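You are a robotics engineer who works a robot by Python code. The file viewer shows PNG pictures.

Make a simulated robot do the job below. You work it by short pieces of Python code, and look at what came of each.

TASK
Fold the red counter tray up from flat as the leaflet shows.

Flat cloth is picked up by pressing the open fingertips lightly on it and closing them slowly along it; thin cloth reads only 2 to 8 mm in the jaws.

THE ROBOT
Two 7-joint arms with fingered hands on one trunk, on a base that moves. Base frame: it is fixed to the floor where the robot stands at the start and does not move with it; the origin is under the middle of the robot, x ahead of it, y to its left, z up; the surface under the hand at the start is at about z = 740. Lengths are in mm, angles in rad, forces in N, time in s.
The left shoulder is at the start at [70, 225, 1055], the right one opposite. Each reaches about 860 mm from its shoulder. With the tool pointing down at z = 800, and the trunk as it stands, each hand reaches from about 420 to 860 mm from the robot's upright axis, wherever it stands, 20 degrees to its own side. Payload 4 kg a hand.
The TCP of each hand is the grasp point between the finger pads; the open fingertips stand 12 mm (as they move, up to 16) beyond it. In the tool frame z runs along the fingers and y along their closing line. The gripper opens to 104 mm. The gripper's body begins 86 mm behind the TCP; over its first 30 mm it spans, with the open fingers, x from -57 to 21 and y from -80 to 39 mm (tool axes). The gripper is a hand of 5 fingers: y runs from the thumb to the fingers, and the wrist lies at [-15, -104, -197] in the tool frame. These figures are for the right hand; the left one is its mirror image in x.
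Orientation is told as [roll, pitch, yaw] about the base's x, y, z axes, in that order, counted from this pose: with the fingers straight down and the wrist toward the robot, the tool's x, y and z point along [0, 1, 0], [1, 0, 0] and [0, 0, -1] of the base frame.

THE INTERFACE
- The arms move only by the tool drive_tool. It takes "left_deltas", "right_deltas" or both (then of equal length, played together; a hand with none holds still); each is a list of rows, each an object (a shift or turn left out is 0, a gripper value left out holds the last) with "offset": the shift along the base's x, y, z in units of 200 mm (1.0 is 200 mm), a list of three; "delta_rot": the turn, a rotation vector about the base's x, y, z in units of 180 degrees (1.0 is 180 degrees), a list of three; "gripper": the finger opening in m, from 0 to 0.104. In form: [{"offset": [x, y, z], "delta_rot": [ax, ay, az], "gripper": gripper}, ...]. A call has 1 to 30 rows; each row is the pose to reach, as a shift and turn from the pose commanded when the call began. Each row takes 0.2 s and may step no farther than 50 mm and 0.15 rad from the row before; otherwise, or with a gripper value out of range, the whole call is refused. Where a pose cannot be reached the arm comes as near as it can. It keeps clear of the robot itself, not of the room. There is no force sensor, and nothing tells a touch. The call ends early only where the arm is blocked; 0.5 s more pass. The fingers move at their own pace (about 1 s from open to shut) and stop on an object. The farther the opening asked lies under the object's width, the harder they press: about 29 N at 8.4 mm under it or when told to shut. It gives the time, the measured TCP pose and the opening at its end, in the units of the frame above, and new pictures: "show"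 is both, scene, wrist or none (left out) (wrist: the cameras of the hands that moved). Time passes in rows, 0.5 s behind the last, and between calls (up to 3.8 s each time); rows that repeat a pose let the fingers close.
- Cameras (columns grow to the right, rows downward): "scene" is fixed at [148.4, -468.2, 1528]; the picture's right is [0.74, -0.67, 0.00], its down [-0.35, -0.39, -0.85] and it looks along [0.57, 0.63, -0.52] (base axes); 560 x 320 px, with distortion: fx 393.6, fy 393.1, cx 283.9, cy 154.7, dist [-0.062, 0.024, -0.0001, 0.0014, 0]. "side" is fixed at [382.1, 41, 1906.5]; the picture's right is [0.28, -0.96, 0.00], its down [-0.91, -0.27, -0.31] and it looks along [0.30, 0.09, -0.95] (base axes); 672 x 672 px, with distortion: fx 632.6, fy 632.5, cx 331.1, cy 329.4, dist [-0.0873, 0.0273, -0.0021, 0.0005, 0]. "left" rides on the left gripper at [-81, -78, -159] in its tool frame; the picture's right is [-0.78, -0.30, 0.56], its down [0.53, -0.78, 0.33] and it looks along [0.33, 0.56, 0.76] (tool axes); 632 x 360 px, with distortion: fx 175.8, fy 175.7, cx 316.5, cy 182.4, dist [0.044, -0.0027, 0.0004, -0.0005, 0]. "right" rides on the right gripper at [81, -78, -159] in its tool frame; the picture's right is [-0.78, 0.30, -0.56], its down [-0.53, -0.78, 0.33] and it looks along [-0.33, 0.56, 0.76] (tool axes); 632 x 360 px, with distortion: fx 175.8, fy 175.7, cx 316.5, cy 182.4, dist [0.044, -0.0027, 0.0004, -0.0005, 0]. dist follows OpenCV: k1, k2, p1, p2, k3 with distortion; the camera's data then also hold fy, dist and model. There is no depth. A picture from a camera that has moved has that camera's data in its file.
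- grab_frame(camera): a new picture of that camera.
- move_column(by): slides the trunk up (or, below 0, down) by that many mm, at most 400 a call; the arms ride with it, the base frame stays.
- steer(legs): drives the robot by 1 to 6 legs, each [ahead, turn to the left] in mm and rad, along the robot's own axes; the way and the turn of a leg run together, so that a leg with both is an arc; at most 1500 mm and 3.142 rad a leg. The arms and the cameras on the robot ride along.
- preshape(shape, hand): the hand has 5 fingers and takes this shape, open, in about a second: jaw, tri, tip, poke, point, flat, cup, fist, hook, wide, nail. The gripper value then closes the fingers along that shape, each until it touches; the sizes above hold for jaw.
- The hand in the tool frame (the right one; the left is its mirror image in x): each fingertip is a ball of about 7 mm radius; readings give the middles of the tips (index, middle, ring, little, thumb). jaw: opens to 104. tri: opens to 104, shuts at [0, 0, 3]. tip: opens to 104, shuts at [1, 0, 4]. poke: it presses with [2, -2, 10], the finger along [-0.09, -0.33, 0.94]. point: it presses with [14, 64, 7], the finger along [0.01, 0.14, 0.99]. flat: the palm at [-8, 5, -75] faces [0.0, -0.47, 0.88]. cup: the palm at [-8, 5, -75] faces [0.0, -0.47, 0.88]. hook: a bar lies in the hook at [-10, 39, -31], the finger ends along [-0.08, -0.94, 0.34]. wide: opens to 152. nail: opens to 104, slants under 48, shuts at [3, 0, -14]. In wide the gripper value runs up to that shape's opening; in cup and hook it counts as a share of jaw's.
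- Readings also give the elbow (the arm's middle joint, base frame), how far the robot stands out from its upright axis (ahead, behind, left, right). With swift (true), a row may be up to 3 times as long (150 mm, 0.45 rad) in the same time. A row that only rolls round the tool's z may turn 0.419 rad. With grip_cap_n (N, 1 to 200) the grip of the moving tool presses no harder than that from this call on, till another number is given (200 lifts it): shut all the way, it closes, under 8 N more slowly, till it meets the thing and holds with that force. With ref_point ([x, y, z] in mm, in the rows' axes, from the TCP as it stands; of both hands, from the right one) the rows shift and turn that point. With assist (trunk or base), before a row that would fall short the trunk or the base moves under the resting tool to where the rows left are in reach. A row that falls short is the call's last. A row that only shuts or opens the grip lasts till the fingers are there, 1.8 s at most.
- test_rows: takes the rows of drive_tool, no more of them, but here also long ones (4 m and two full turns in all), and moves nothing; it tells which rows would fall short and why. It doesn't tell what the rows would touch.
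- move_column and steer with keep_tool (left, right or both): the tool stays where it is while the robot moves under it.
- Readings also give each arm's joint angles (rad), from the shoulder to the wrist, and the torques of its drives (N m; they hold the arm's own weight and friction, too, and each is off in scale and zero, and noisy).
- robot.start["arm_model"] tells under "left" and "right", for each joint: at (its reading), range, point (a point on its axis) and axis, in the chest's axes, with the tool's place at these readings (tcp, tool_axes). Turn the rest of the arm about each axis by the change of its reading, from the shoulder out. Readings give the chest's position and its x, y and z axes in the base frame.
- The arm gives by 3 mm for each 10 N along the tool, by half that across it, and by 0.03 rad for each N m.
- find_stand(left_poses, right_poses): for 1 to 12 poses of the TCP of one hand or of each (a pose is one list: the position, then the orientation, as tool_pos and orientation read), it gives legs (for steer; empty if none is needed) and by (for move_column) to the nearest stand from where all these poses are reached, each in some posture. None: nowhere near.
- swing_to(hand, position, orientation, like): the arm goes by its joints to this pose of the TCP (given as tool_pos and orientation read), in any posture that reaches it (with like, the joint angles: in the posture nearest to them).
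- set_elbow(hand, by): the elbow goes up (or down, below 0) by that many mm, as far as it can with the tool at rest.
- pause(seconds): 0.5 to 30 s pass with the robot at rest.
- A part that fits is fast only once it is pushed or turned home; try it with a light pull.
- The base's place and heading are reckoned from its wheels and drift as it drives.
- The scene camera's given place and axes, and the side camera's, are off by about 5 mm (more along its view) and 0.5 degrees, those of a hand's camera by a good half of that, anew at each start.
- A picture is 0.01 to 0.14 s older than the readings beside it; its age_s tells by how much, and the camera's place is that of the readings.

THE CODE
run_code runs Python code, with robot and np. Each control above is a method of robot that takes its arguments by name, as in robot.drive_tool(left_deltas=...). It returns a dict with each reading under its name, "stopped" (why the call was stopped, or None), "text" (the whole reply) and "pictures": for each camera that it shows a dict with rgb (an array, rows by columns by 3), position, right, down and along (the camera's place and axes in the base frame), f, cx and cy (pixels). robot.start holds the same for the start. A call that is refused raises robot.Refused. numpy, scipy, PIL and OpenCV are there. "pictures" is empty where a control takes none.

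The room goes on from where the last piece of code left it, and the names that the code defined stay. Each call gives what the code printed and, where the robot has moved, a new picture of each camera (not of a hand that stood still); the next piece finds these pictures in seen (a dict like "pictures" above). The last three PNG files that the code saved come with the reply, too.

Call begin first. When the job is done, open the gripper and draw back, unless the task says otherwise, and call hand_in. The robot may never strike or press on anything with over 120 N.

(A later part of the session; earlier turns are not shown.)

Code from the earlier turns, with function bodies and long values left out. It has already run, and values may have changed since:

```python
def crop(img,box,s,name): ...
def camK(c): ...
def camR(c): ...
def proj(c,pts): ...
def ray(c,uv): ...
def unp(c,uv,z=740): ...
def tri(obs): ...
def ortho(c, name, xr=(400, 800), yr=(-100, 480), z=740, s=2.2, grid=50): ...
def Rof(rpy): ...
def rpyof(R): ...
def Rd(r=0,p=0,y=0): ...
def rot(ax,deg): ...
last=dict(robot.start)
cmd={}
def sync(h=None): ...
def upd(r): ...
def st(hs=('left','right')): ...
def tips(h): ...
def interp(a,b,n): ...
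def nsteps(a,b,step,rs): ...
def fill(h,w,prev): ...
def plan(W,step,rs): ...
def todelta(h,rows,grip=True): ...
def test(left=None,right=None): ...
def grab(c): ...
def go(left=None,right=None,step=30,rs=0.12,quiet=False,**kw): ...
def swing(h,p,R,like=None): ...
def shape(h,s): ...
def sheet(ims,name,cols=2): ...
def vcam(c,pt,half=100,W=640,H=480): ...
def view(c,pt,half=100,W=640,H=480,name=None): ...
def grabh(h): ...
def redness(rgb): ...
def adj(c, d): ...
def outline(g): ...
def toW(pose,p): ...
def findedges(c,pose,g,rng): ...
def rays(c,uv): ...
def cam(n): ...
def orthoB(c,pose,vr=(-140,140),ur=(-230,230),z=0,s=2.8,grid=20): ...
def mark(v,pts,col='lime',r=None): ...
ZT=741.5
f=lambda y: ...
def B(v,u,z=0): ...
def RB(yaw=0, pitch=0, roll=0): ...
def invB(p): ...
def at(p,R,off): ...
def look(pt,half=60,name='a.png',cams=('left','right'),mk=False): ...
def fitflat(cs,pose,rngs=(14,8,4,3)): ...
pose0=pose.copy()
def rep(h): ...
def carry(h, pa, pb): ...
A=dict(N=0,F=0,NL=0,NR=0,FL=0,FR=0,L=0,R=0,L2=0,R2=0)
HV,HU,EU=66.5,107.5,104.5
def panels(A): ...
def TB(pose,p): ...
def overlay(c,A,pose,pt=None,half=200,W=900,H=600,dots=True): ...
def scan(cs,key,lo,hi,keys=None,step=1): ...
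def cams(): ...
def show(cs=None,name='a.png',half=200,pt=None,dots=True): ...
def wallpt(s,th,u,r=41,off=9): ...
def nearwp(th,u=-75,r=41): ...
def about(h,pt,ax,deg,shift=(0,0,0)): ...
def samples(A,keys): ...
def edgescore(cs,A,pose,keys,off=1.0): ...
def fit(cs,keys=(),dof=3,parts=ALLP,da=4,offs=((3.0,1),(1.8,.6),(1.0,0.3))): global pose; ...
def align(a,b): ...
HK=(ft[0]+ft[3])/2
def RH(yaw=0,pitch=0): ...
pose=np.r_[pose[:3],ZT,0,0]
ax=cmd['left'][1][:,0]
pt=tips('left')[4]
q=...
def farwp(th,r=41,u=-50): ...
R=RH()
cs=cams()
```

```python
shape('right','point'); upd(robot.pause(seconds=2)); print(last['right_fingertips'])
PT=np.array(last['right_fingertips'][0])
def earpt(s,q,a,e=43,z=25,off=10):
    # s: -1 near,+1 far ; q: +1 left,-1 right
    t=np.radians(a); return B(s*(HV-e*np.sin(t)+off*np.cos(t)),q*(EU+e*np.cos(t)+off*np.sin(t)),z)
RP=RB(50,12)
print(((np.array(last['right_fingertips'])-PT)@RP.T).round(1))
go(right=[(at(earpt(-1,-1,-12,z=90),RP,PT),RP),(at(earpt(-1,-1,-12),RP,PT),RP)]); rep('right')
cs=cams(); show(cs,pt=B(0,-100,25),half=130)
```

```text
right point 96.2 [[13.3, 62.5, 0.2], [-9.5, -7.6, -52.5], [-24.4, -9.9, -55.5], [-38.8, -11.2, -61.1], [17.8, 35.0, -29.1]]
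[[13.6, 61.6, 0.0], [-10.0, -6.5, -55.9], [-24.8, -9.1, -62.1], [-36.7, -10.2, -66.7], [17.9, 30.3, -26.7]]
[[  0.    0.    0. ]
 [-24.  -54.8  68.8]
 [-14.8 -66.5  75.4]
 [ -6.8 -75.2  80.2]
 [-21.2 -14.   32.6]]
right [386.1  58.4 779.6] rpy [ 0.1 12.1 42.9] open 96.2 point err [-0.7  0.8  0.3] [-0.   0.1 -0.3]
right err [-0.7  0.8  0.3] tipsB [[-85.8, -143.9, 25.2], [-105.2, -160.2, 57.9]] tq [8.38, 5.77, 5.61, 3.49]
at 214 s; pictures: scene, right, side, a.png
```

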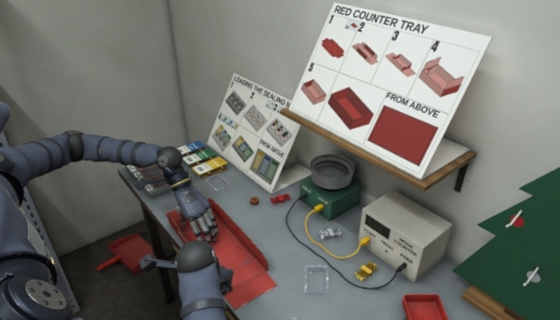

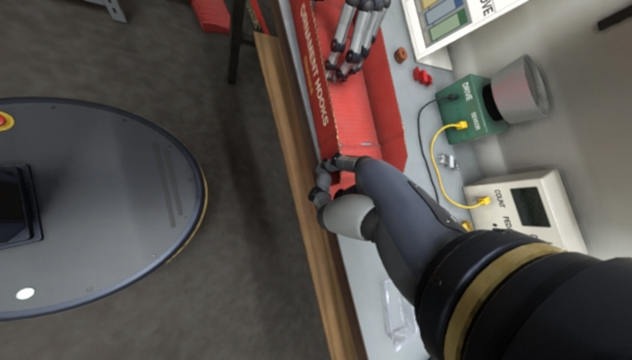

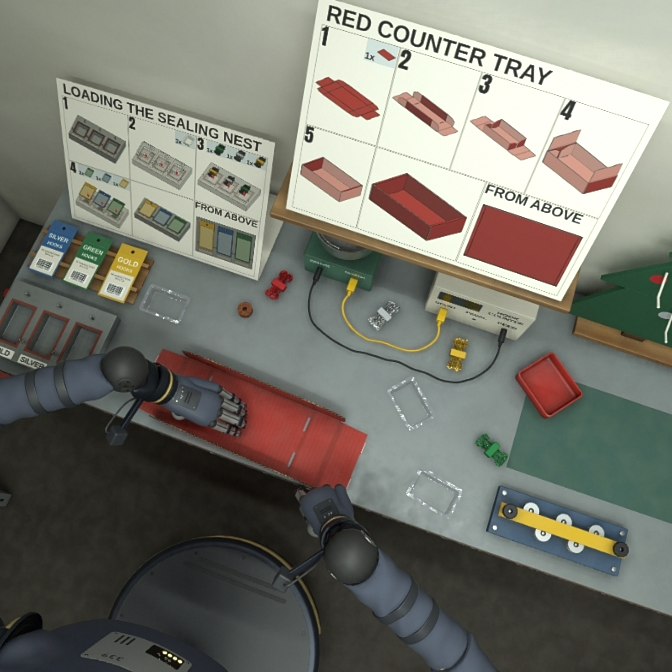

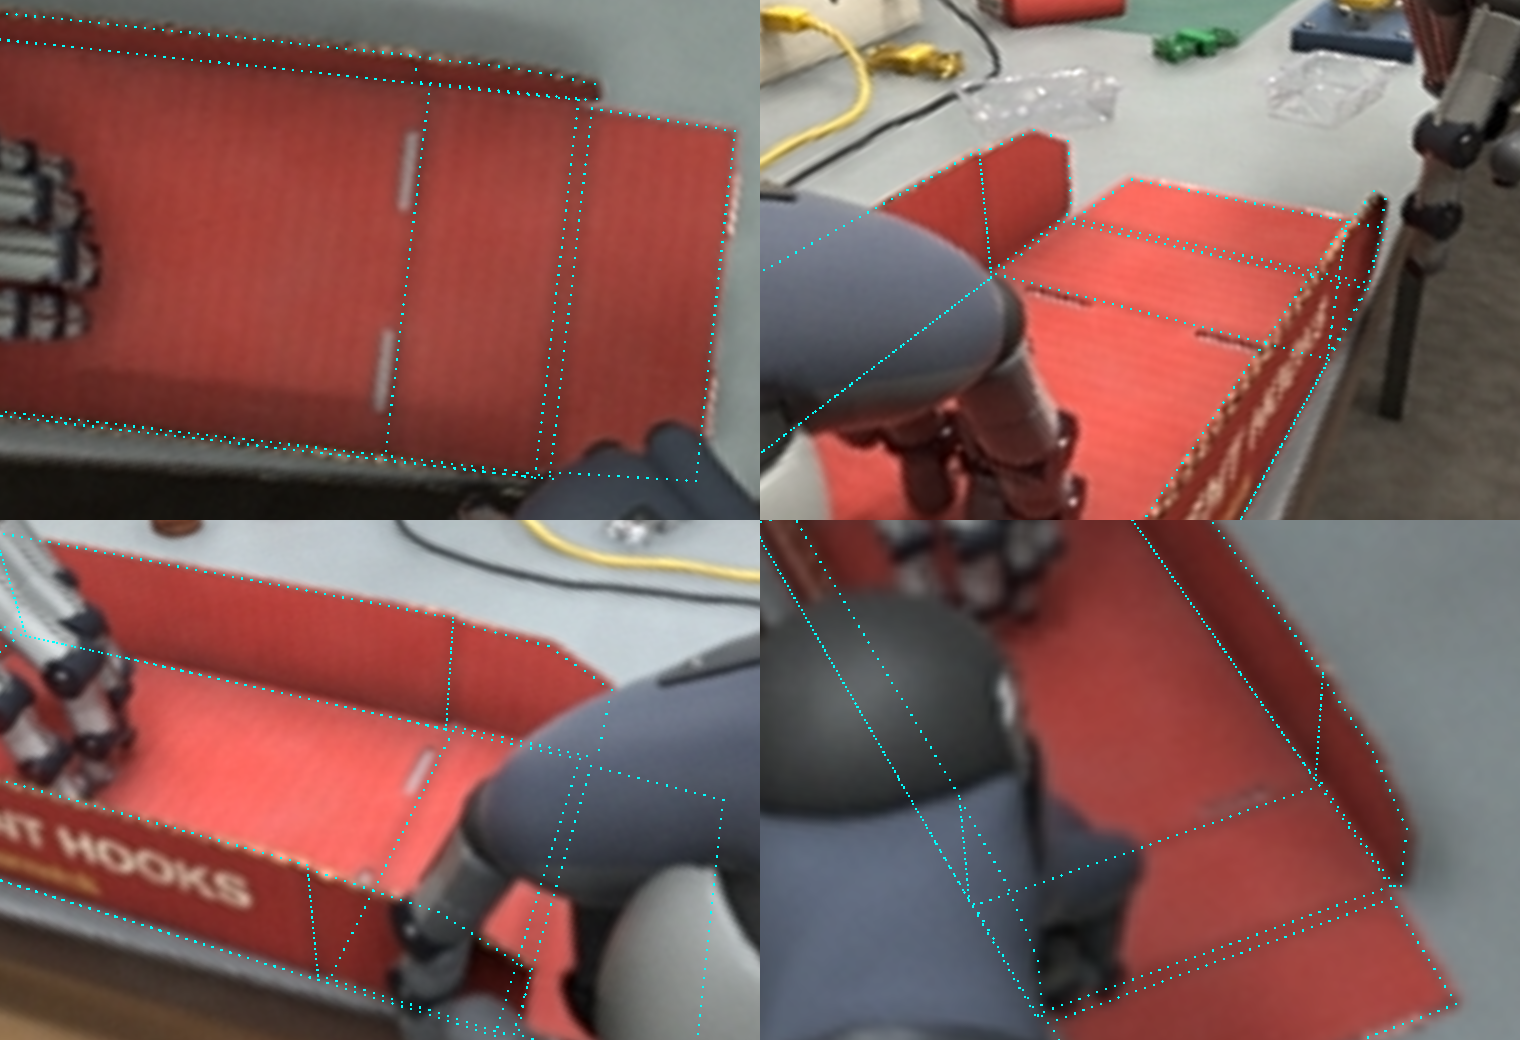

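```python
def earsweep(h,s,q,angs,R,P,z=28,e=43,**kw): return go(**{h:[(at(earpt(s,q,a,e,z),R,P),R) for a in angs]},quiet=True,**kw)
earsweep('right',-1,-1,list(range(-10,121,10)),RP,PT); rep('right')
cs=cams(); scan(cs,'NR',100,150); show(cs,'b.png',pt=B(0,-100,25),half=130)
earsweep('right',-1,-1,[110,95,80,65,55],RP,PT)
cs=cams(); scan(cs,'NR',60,120); fit(cs,['N','F','NR'],3); show(cs,pt=B(0,-100,25),half=130)
```

```text
right err [-0.4 -0.8 -0.1] tipsB [[-24.3, -92.7, 27.8], [-43.7, -109.0, 60.5]] tq [11.37, 2.92, 5.76, 3.44]
NR 119.0 score 65.0 median 36.9
NR 82.0 score 61.8 median 30.5
pose [523.1 241.7 741.5] [-6.8  0.   0. ] {'N': 85.5, 'F': 88.4, 'NR': 87.4} score 1029.5
at 223 s; pictures: scene, right, side, b.png, a.png
```

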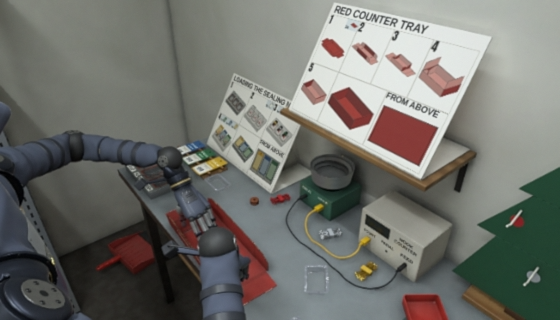

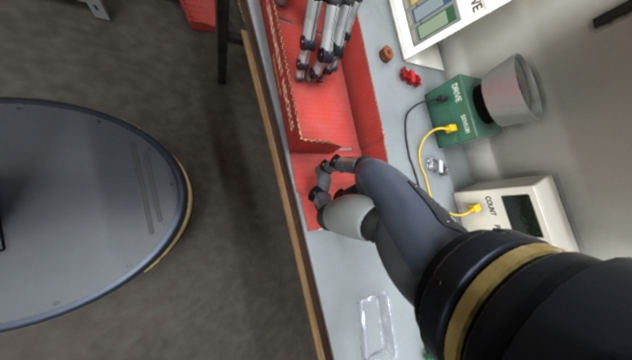

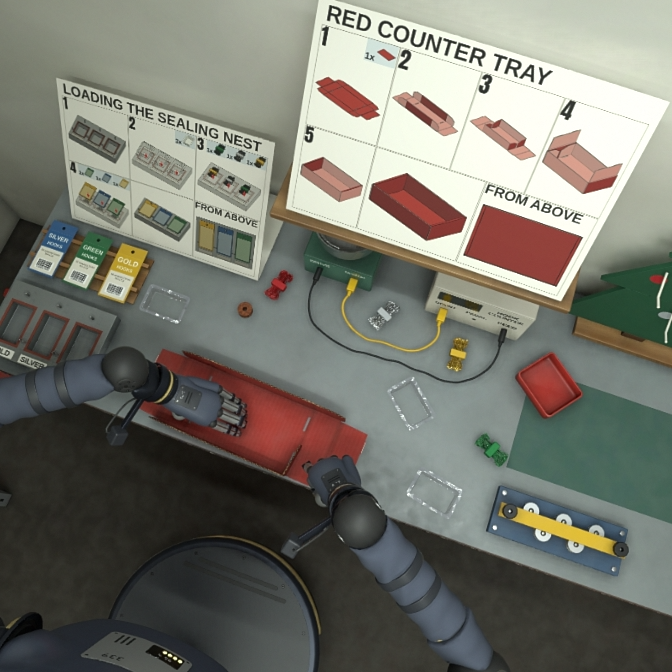

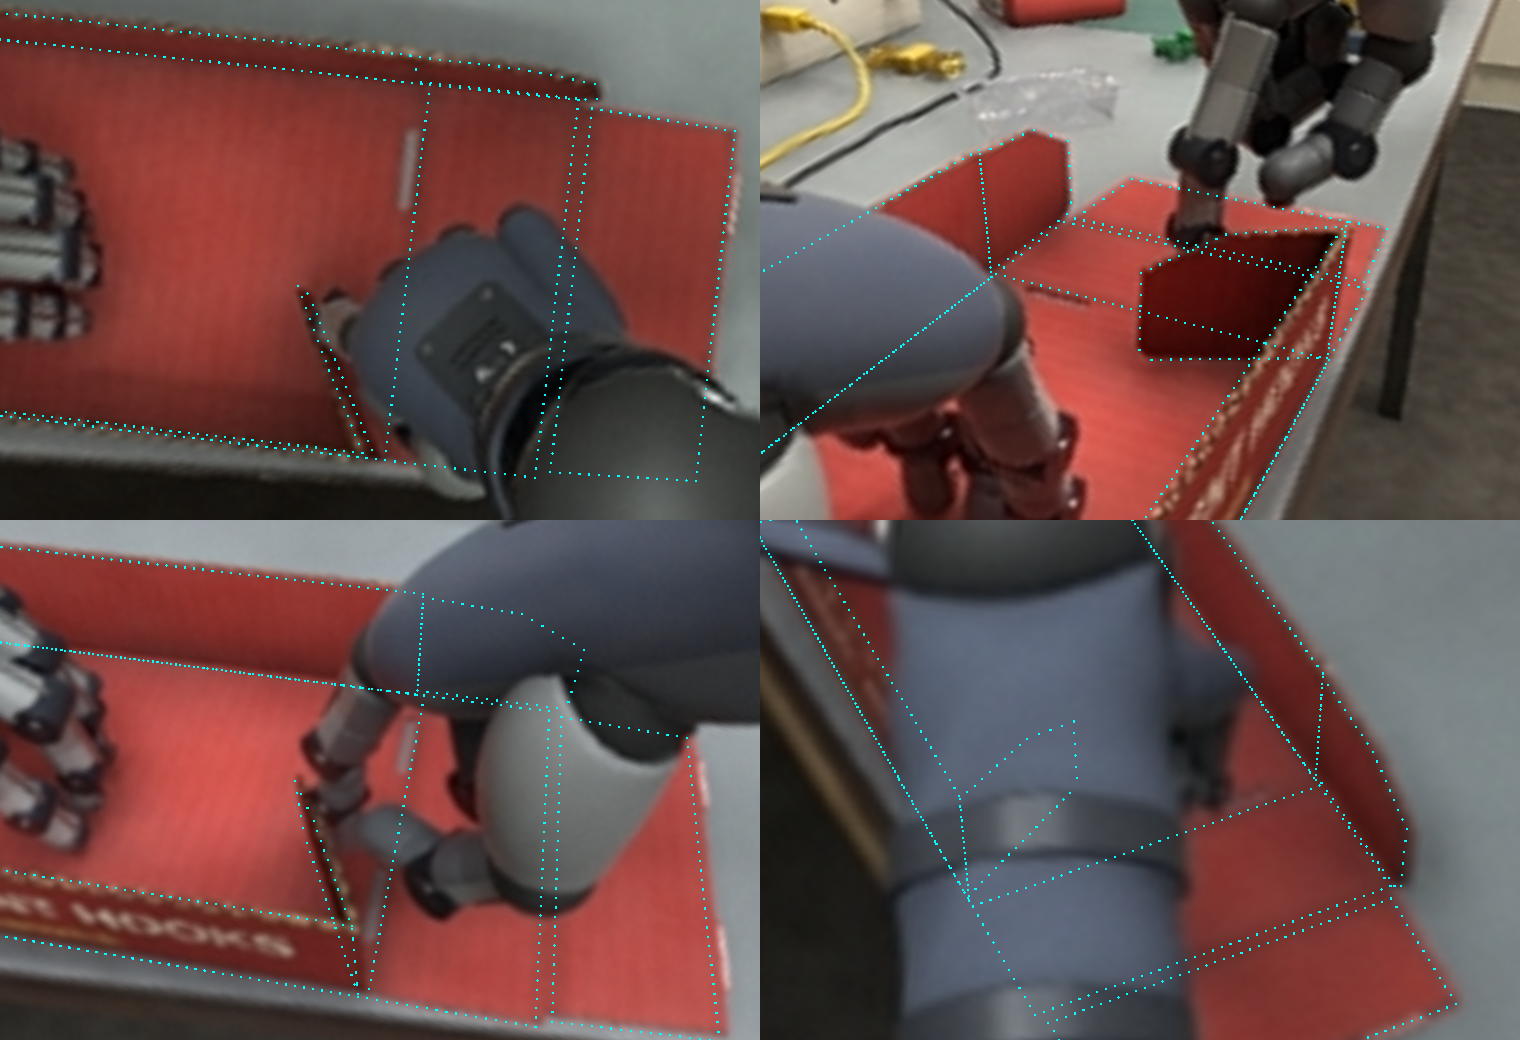

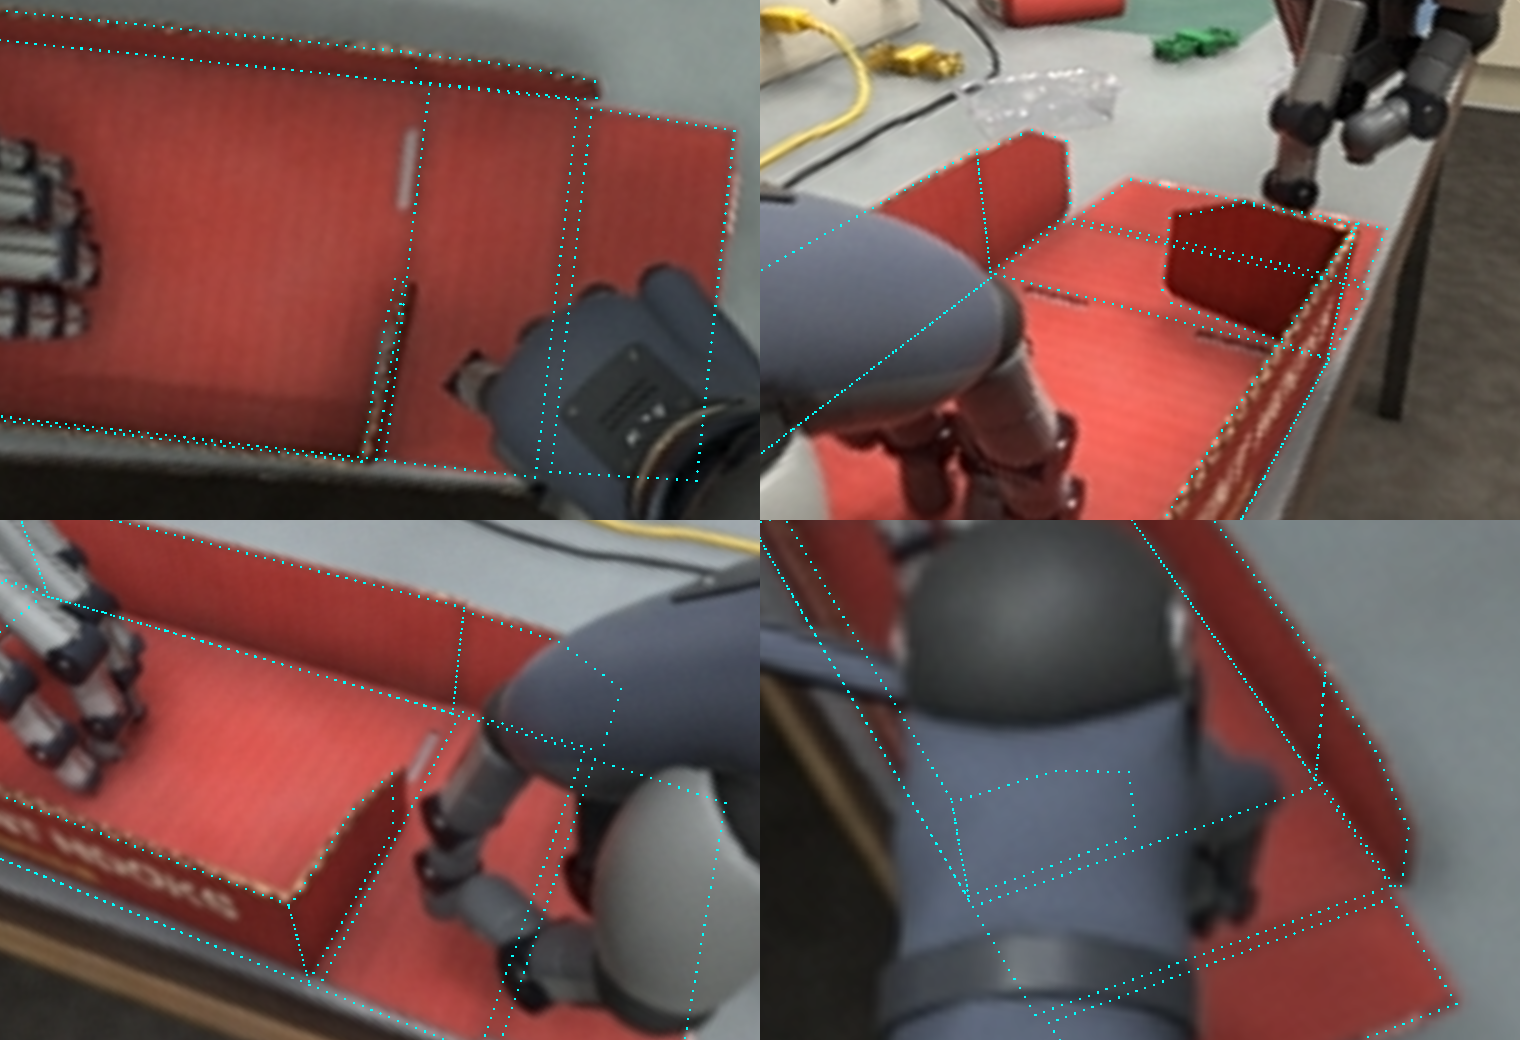

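```python
earsweep('right',-1,-1,[70,85,100,110,120,126,131,131,120,105,90,75,60],RP,PT)
p=cmd['right'][0]
go(right=[(p+[0,0,45],),(at(earpt(1,-1,-14,z=73),RP,PT),RP),(at(earpt(1,-1,-14,z=28),RP,PT),RP)],quiet=True)
earsweep('right',1,-1,list(range(-10,121,10))+[126,131,131],RP,PT); rep('right')
cs=cams(); scan(cs,'FR',100,150)
earsweep('right',1,-1,[120,105,90,75,60],RP,PT)
go(right=[(at(B(30,-170,90),RP,PT),RP)],quiet=True)
cs=cams(); scan(cs,'NR',70,120); scan(cs,'FR',70,120); fit(cs,['N','F','NR','FR'],3); show(cs,pt=B(0,-100,25),half=130)
```

```text
right err [0.5 0.7 1.3] tipsB [[27.5, -82.1, 28.9], [8.6, -99.5, 61.9]] tq [12.61, 2.94, 6.37, 4.05]
FR 128.0 score 56.0 median 38.5
NR 86.0 score 98.9 median 53.1
FR 86.0 score 67.8 median 40.9
pose [523.6 241.3 741.5] [-6.7  0.   0. ] {'N': 85.4, 'F': 86.7, 'NR': 87.4, 'FR': 90.2} score 1119.8
at 239 s; pictures: scene, right, side, a.png
```

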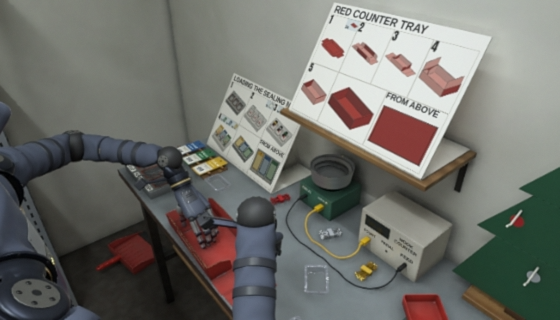

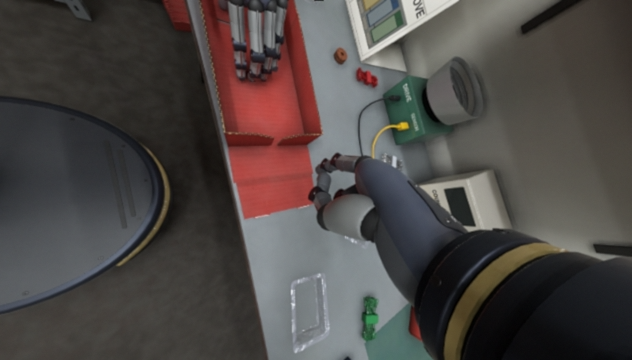

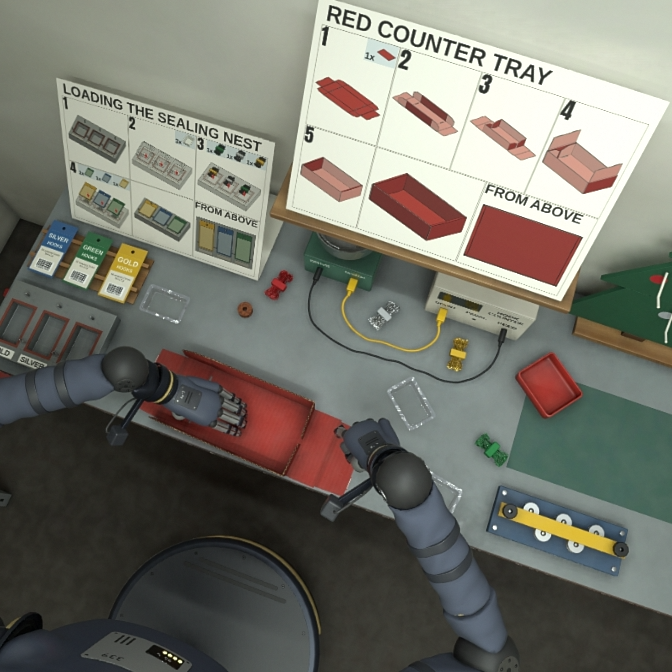

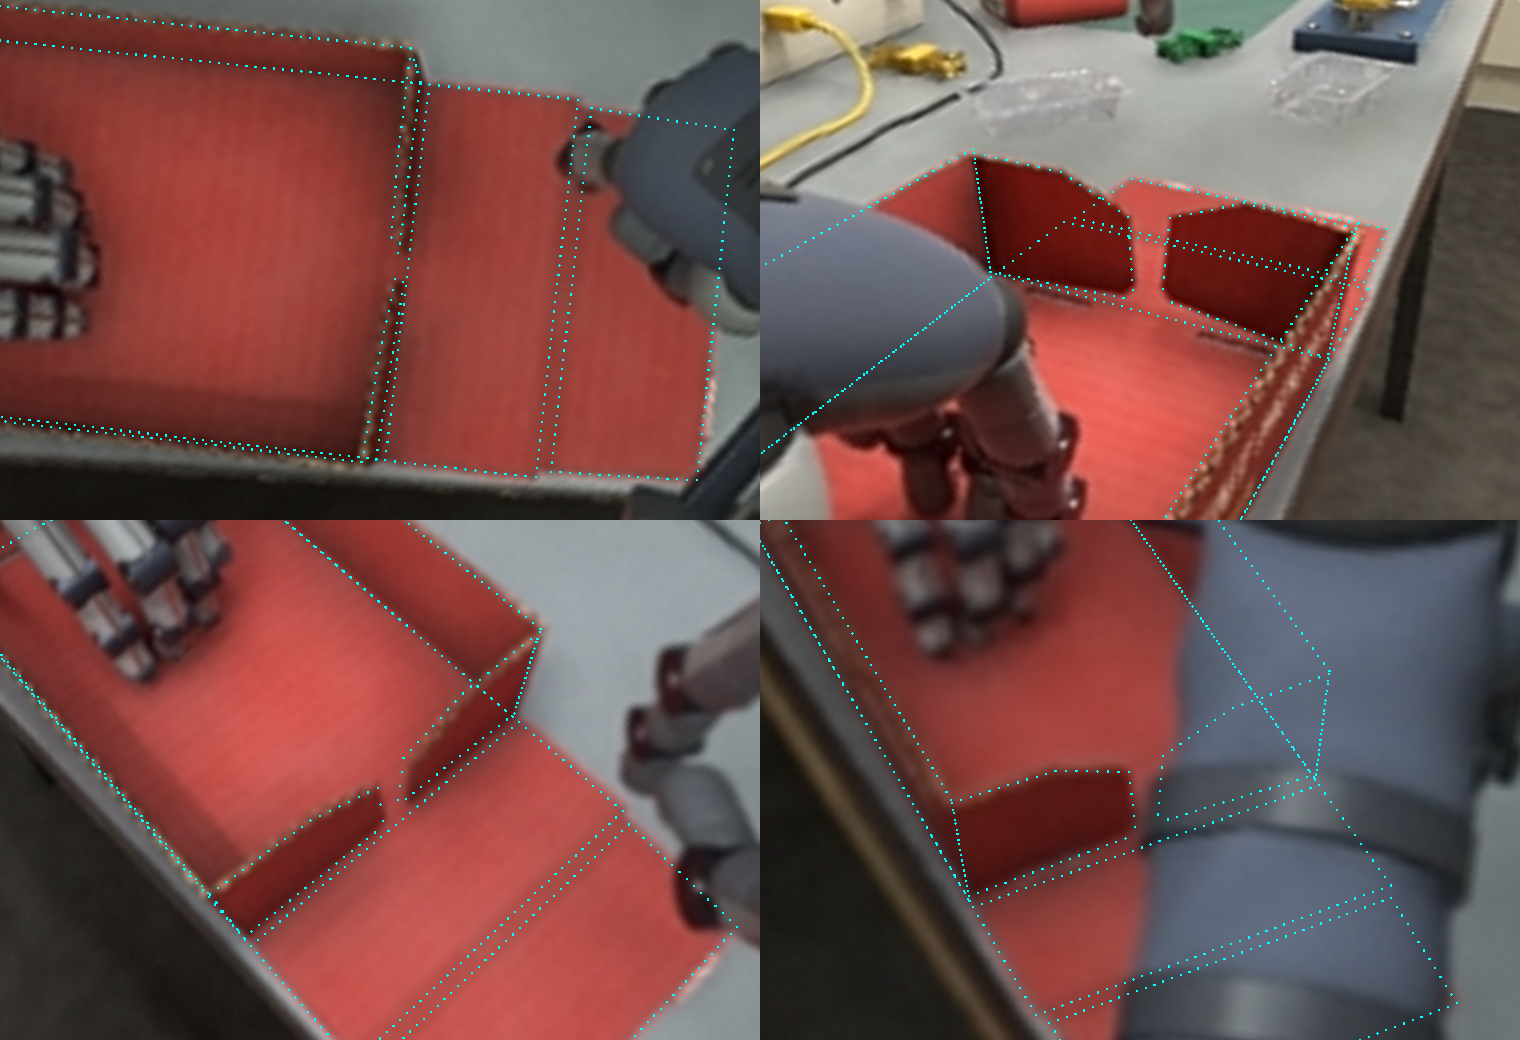

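```python
p=cmd['left'][0]
go(left=[(p+[0,0,15],),(p+[0,0,100],),(B(40,130,120),RB(-50,12))],quiet=True)
shape('left','point'); upd(robot.pause(seconds=2)); print(last['left_fingertips'])
PTL=np.array(last['left_fingertips'][0])
cs=cams(); fit(cs,['N','F','NR','FR'],3)
RP=RB(50,12); RPL=RB(-50,12)
go(left=[(at(B(92,85,95),RPL,PTL),RPL),(at(B(92,85,28),RPL,PTL),RPL)],right=[(at(B(92,-85,95),RP,PT),RP),(at(B(92,-85,28),RP,PT),RP)])
cs=cams(); show(cs)
```

```text
left point 0.0 [[-15.3, 70.1, -3.0], [10.0, -7.2, -54.5], [25.7, -11.2, -56.2], [37.5, -10.0, -61.1], [-16.0, 41.3, -24.9]]
[[-13.6, 63.6, 0.2], [9.7, -7.3, -57.2], [25.1, -10.3, -62.4], [37.0, -10.1, -66.9], [-18.2, 30.5, -27.0]]
pose [522.9 241.6 741.5] [-6.7  0.   0. ] {'N': 85.2, 'F': 85.8, 'NR': 86.8, 'FR': 87.9} score 1198.4
left [602.3 374.6 781.8] rpy [ -0.1  12.  -56.7] open 0.0 point err [ 0.8 -0.1 -1.1] [-0.   0.1  0.1]
right [568.5  95.7 783.4] rpy [ 0.2 12.1 43.4] open 96.1 point err [-1.3  0.5  1.1] [0.1 0.3 0.1]
at 249 s; pictures: scene, right, left, side, a.png
```

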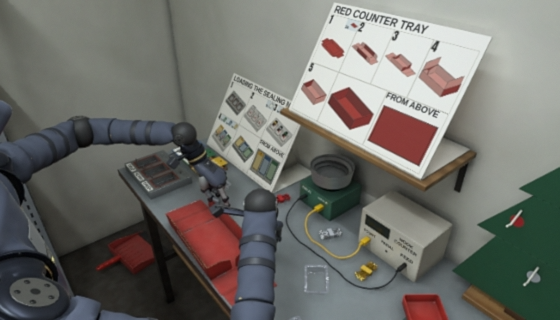

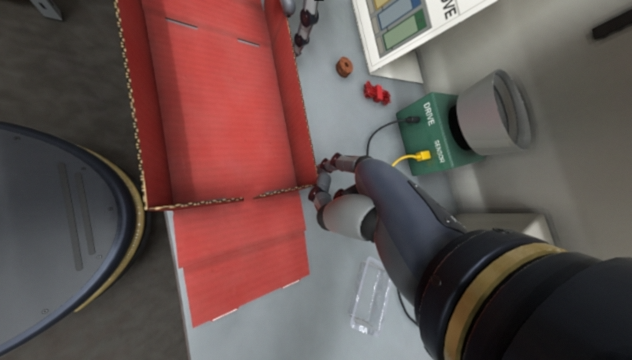

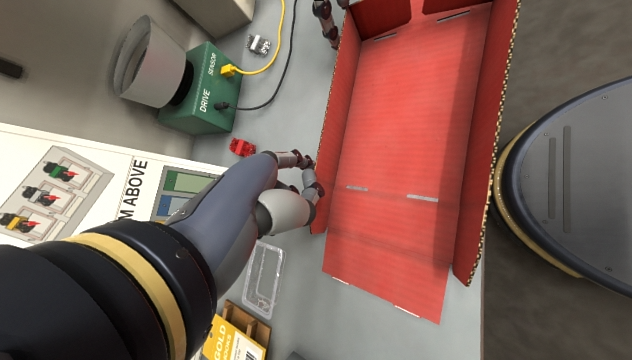

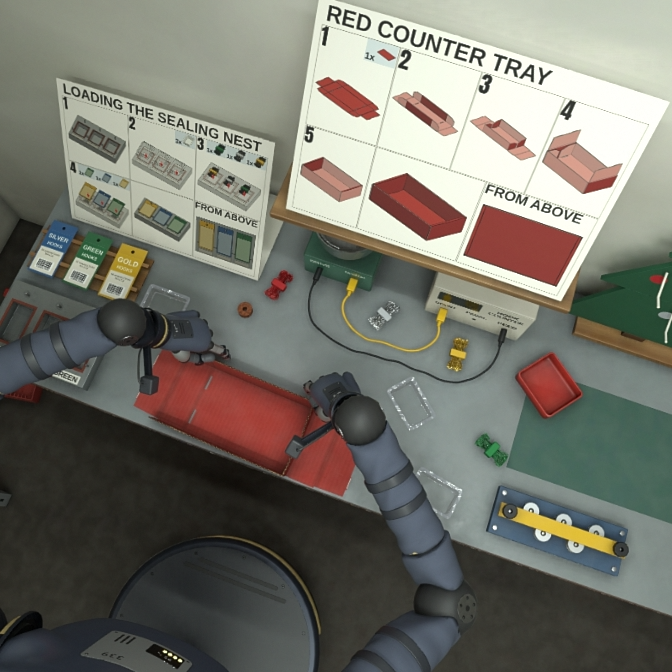

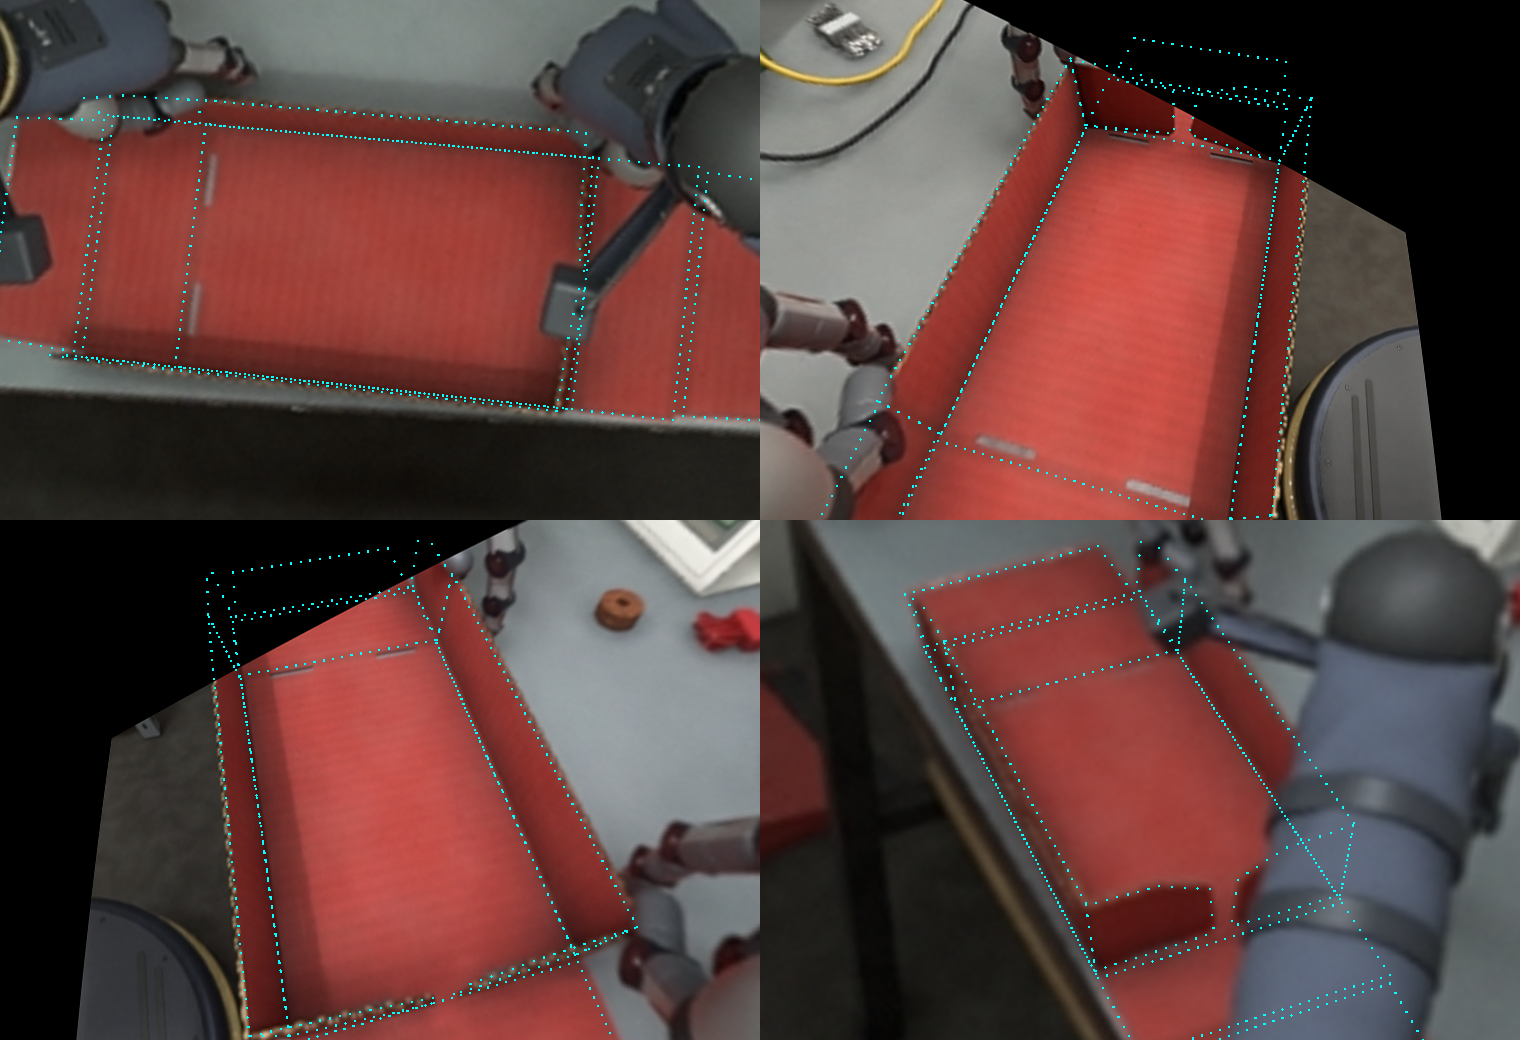

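```python
tgt=np.r_[toW(pose0,[[-81,0]])[0,:2],pose0[2],ZT,0,0]
def BT(ps,v,u,z): return toW(ps,[[v,u,z]])[0]
go(left=[(at(B(79,85,28),RPL,PTL),),(at(BT(tgt,78,85,28),RPL,PTL),)],right=[(at(B(79,-85,28),RP,PT),),(at(BT(tgt,78,-85,28),RP,PT),)],step=5,quiet=True)
go(left=[(at(BT(tgt,90,85,28),RPL,PTL),),(at(BT(tgt,90,85,90),RPL,PTL),)],right=[(at(BT(tgt,90,-85,28),RP,PT),),(at(BT(tgt,90,-85,100),RP,PT),)],quiet=True)
pose=tgt.copy(); cs=cams(); fit(cs,['N','F','NR','FR'],3); show(cs)
def edgeinfo():
    for u in (205,0,-205):
        q=toW(pose,[[0,u]])[0]; c,s=np.cos(pose0[2]),np.sin(pose0[2]); print('u',u,'edge at v',round(-121-(c*(q[0]-pose0[0])+s*(q[1]-pose0[1])),1),end='; ')
edgeinfo()
```

```text
pose [480.4 245.7 741.5] [-4.  0.  0.] {'N': 87.1, 'F': 84.0, 'NR': 86.1, 'FR': 95.6} score 1117.1
u 205 edge at v -35.5; u 0 edge at v -35.0; u -205 edge at v -34.6;
at 253 s; pictures: scene, right, left, side, a.png
```

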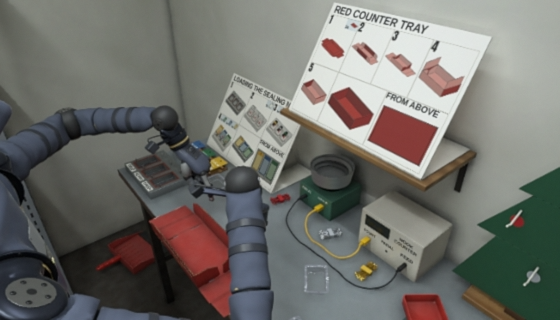

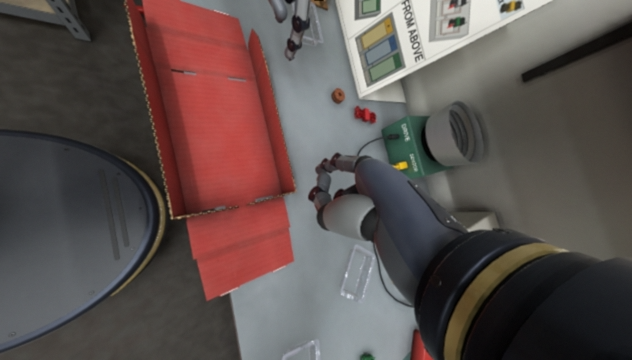

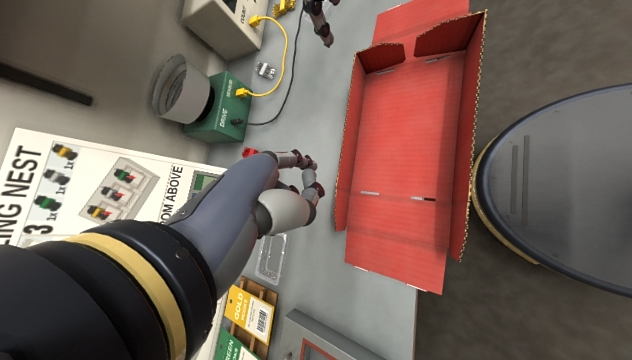

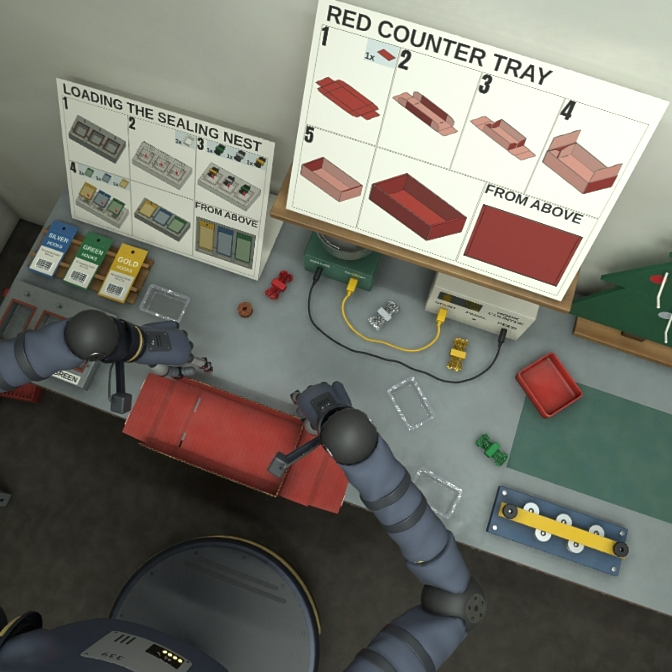

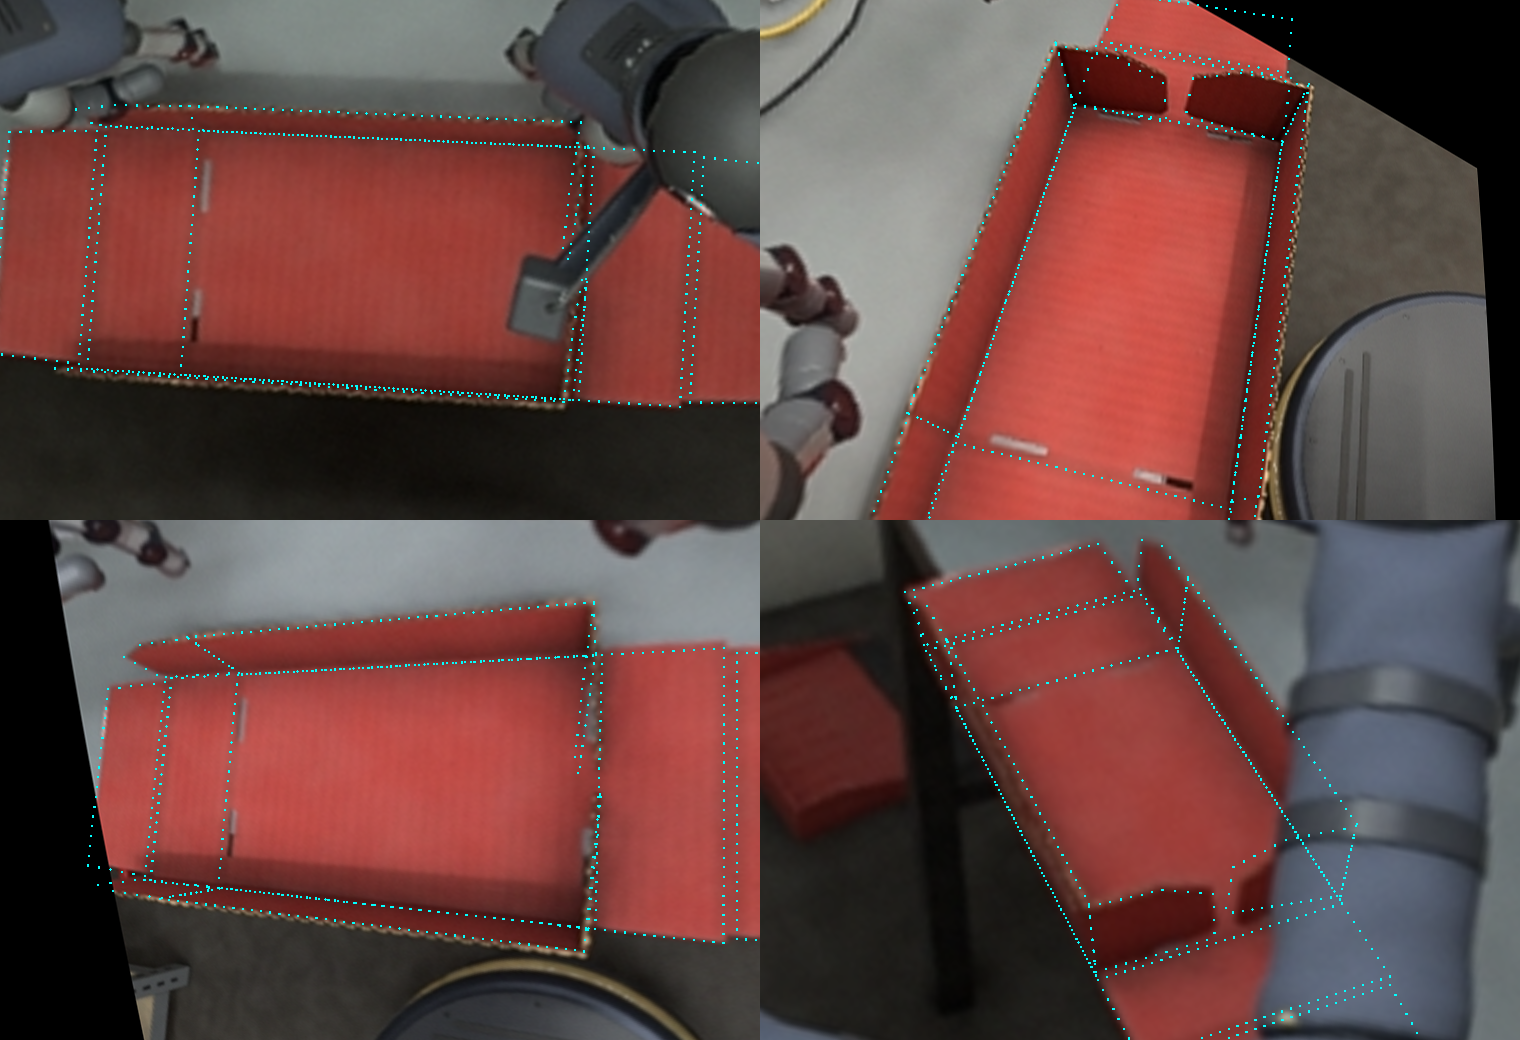

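```python
A['FR']=86
go(left=[(at(B(20,190,100),RPL,PTL),)],right=[(B(2,-40,120),RB(80))],quiet=True)
shape('right','jaw'); go(right=[(B(2,-28,100),RB(88,-0.5),80)],quiet=True); upd(robot.pause(seconds=0.5)); print(last['right_fingertips'])
go(right=[(B(2,-28,20),)],quiet=True); go(right=[(B(2,-28,6),)],step=7,quiet=True); rep('right')
RPL=RB(-50,12)
go(left=[(at(earpt(1,1,-14,z=90),RPL,PTL),RPL),(at(earpt(1,1,-14,z=28),RPL,PTL),RPL)],quiet=True)
cs=cams(); fit(cs,['N','F'],3); show(cs)
```

```text
right jaw 97.6 [[5.5, 59.4, 3.1], [-11.2, 55.7, 3.7], [-27.0, 49.3, 2.1], [-42.0, 44.8, -14.1], [0.7, -55.0, 2.7]]
[[5.9, 47.3, 4.3], [-11.3, 47.5, 4.5], [-27.5, 48.6, -0.3], [-43.0, 48.0, -15.2], [-0.3, -47.8, 3.5]]
right err [0.3 0.1 5.5] tipsB [[-1.6, 18.1, 8.2], [15.3, 19.2, 7.9], [31.5, 19.7, 12.3], [46.9, 18.5, 27.3], [0.9, -75.8, 8.5]] tq [10.15, 2.25, 2.62, 2.87]
pose [482.  244.6 741.5] [-3.7  0.   0. ] {'N': 82.9, 'F': 85.6} score 828.9
at 263 s; pictures: scene, right, left, side, a.png
```

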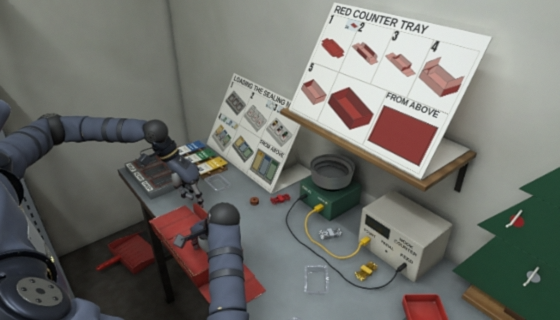

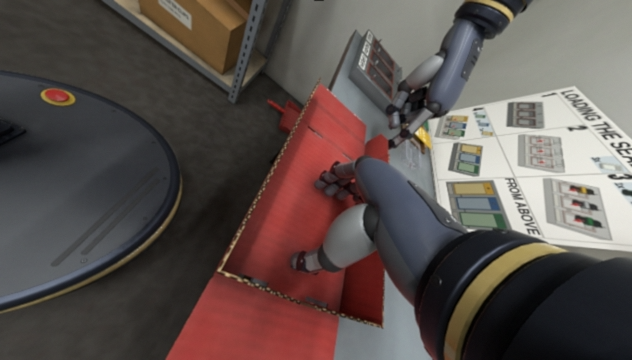

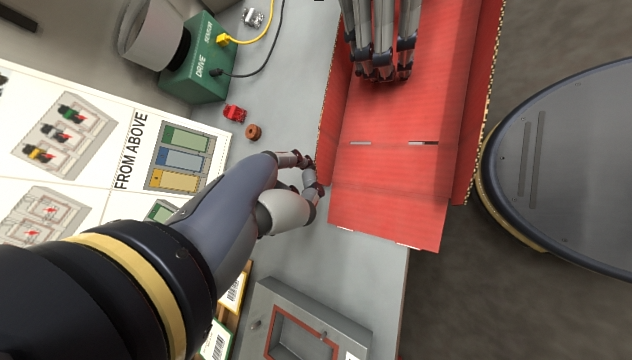

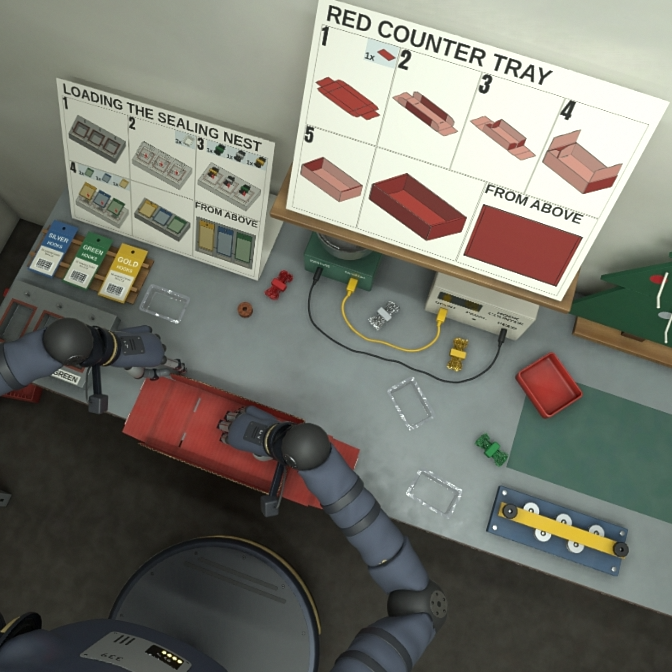

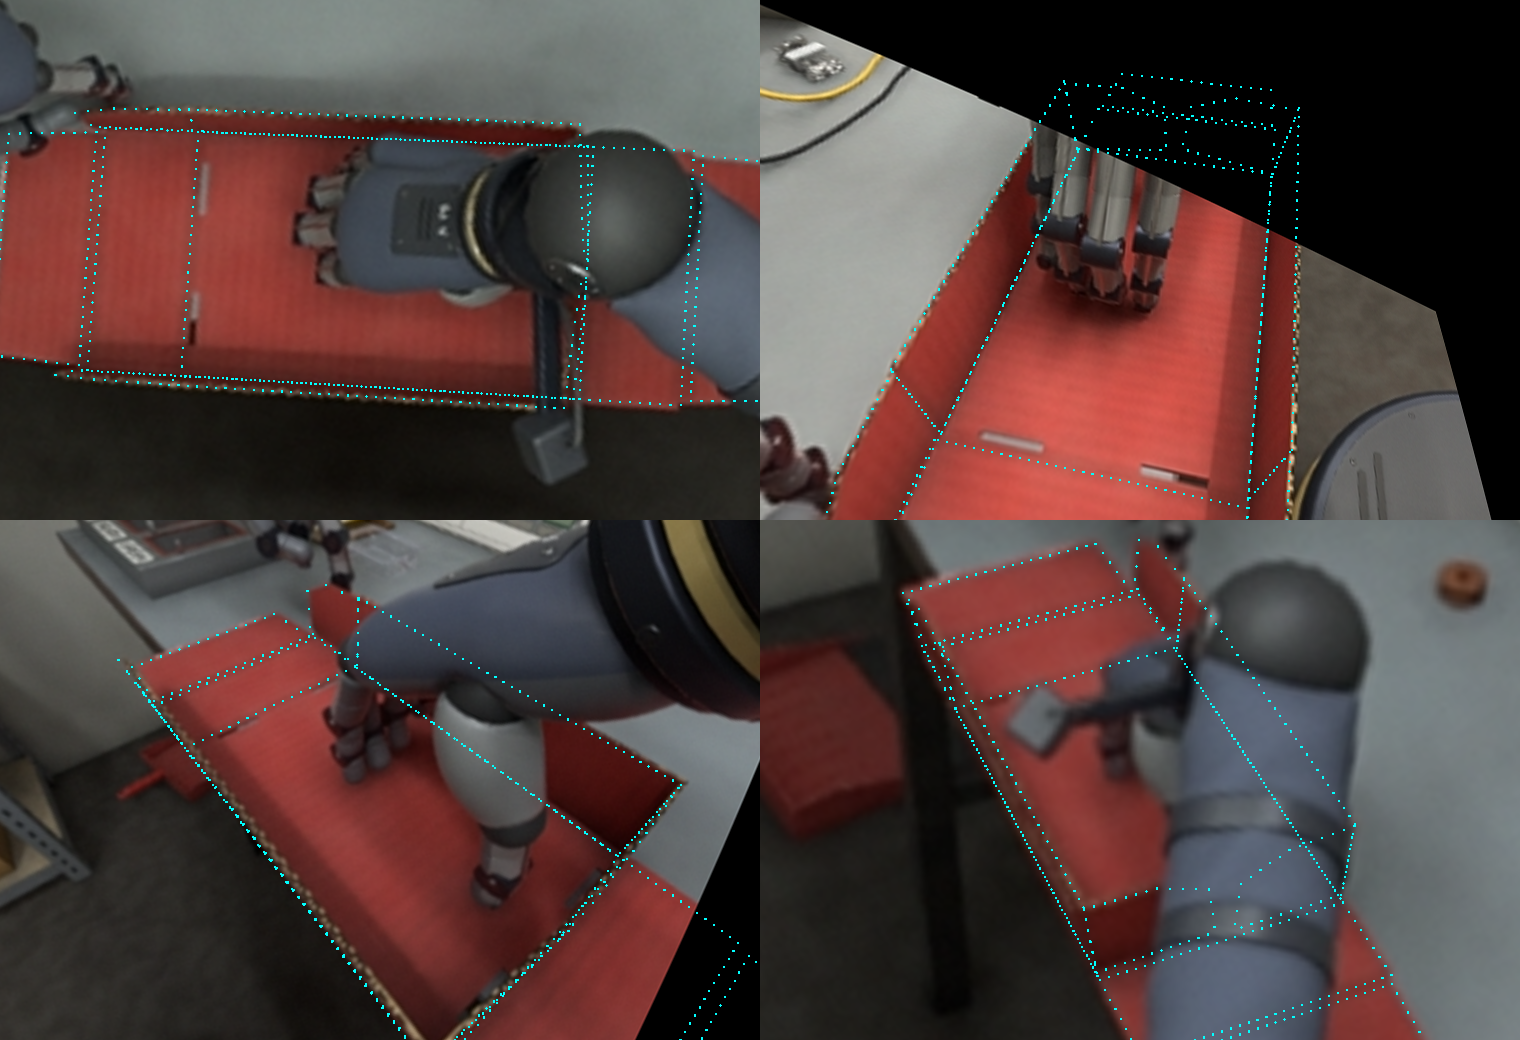

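```python
earsweep('left',1,1,list(range(-5,126,13))+[132,137,137,120,100,80,60],RPL,PTL)
p=cmd['left'][0]
go(left=[(p+[0,0,45],),(at(earpt(-1,1,-17,z=73),RPL,PTL),),(at(earpt(-1,1,-17,z=28),RPL,PTL),)],quiet=True)
earsweep('left',-1,1,list(range(-5,126,13))+[132,137,137,120,100,80,60],RPL,PTL)
go(left=[(at(B(-20,170,90),RPL,PTL),)],quiet=True)
cs=cams(); scan(cs,'NL',70,120); scan(cs,'FL',70,120); fit(cs,['N','F','NL','FL','NR','FR'],3); show(cs,pt=B(0,60,25),half=170)
```

```text
NL 88.0 score 82.8 median 48.4
FL 85.0 score 75.6 median 41.3
pose [482.5 244.6 741.5] [-3.7  0.   0. ] {'N': 85.5, 'F': 86.2, 'NL': 88.9, 'FL': 85.1, 'NR': 86.3, 'FR': 87.6} score 959.8
at 275 s; pictures: scene, left, side, a.png
```

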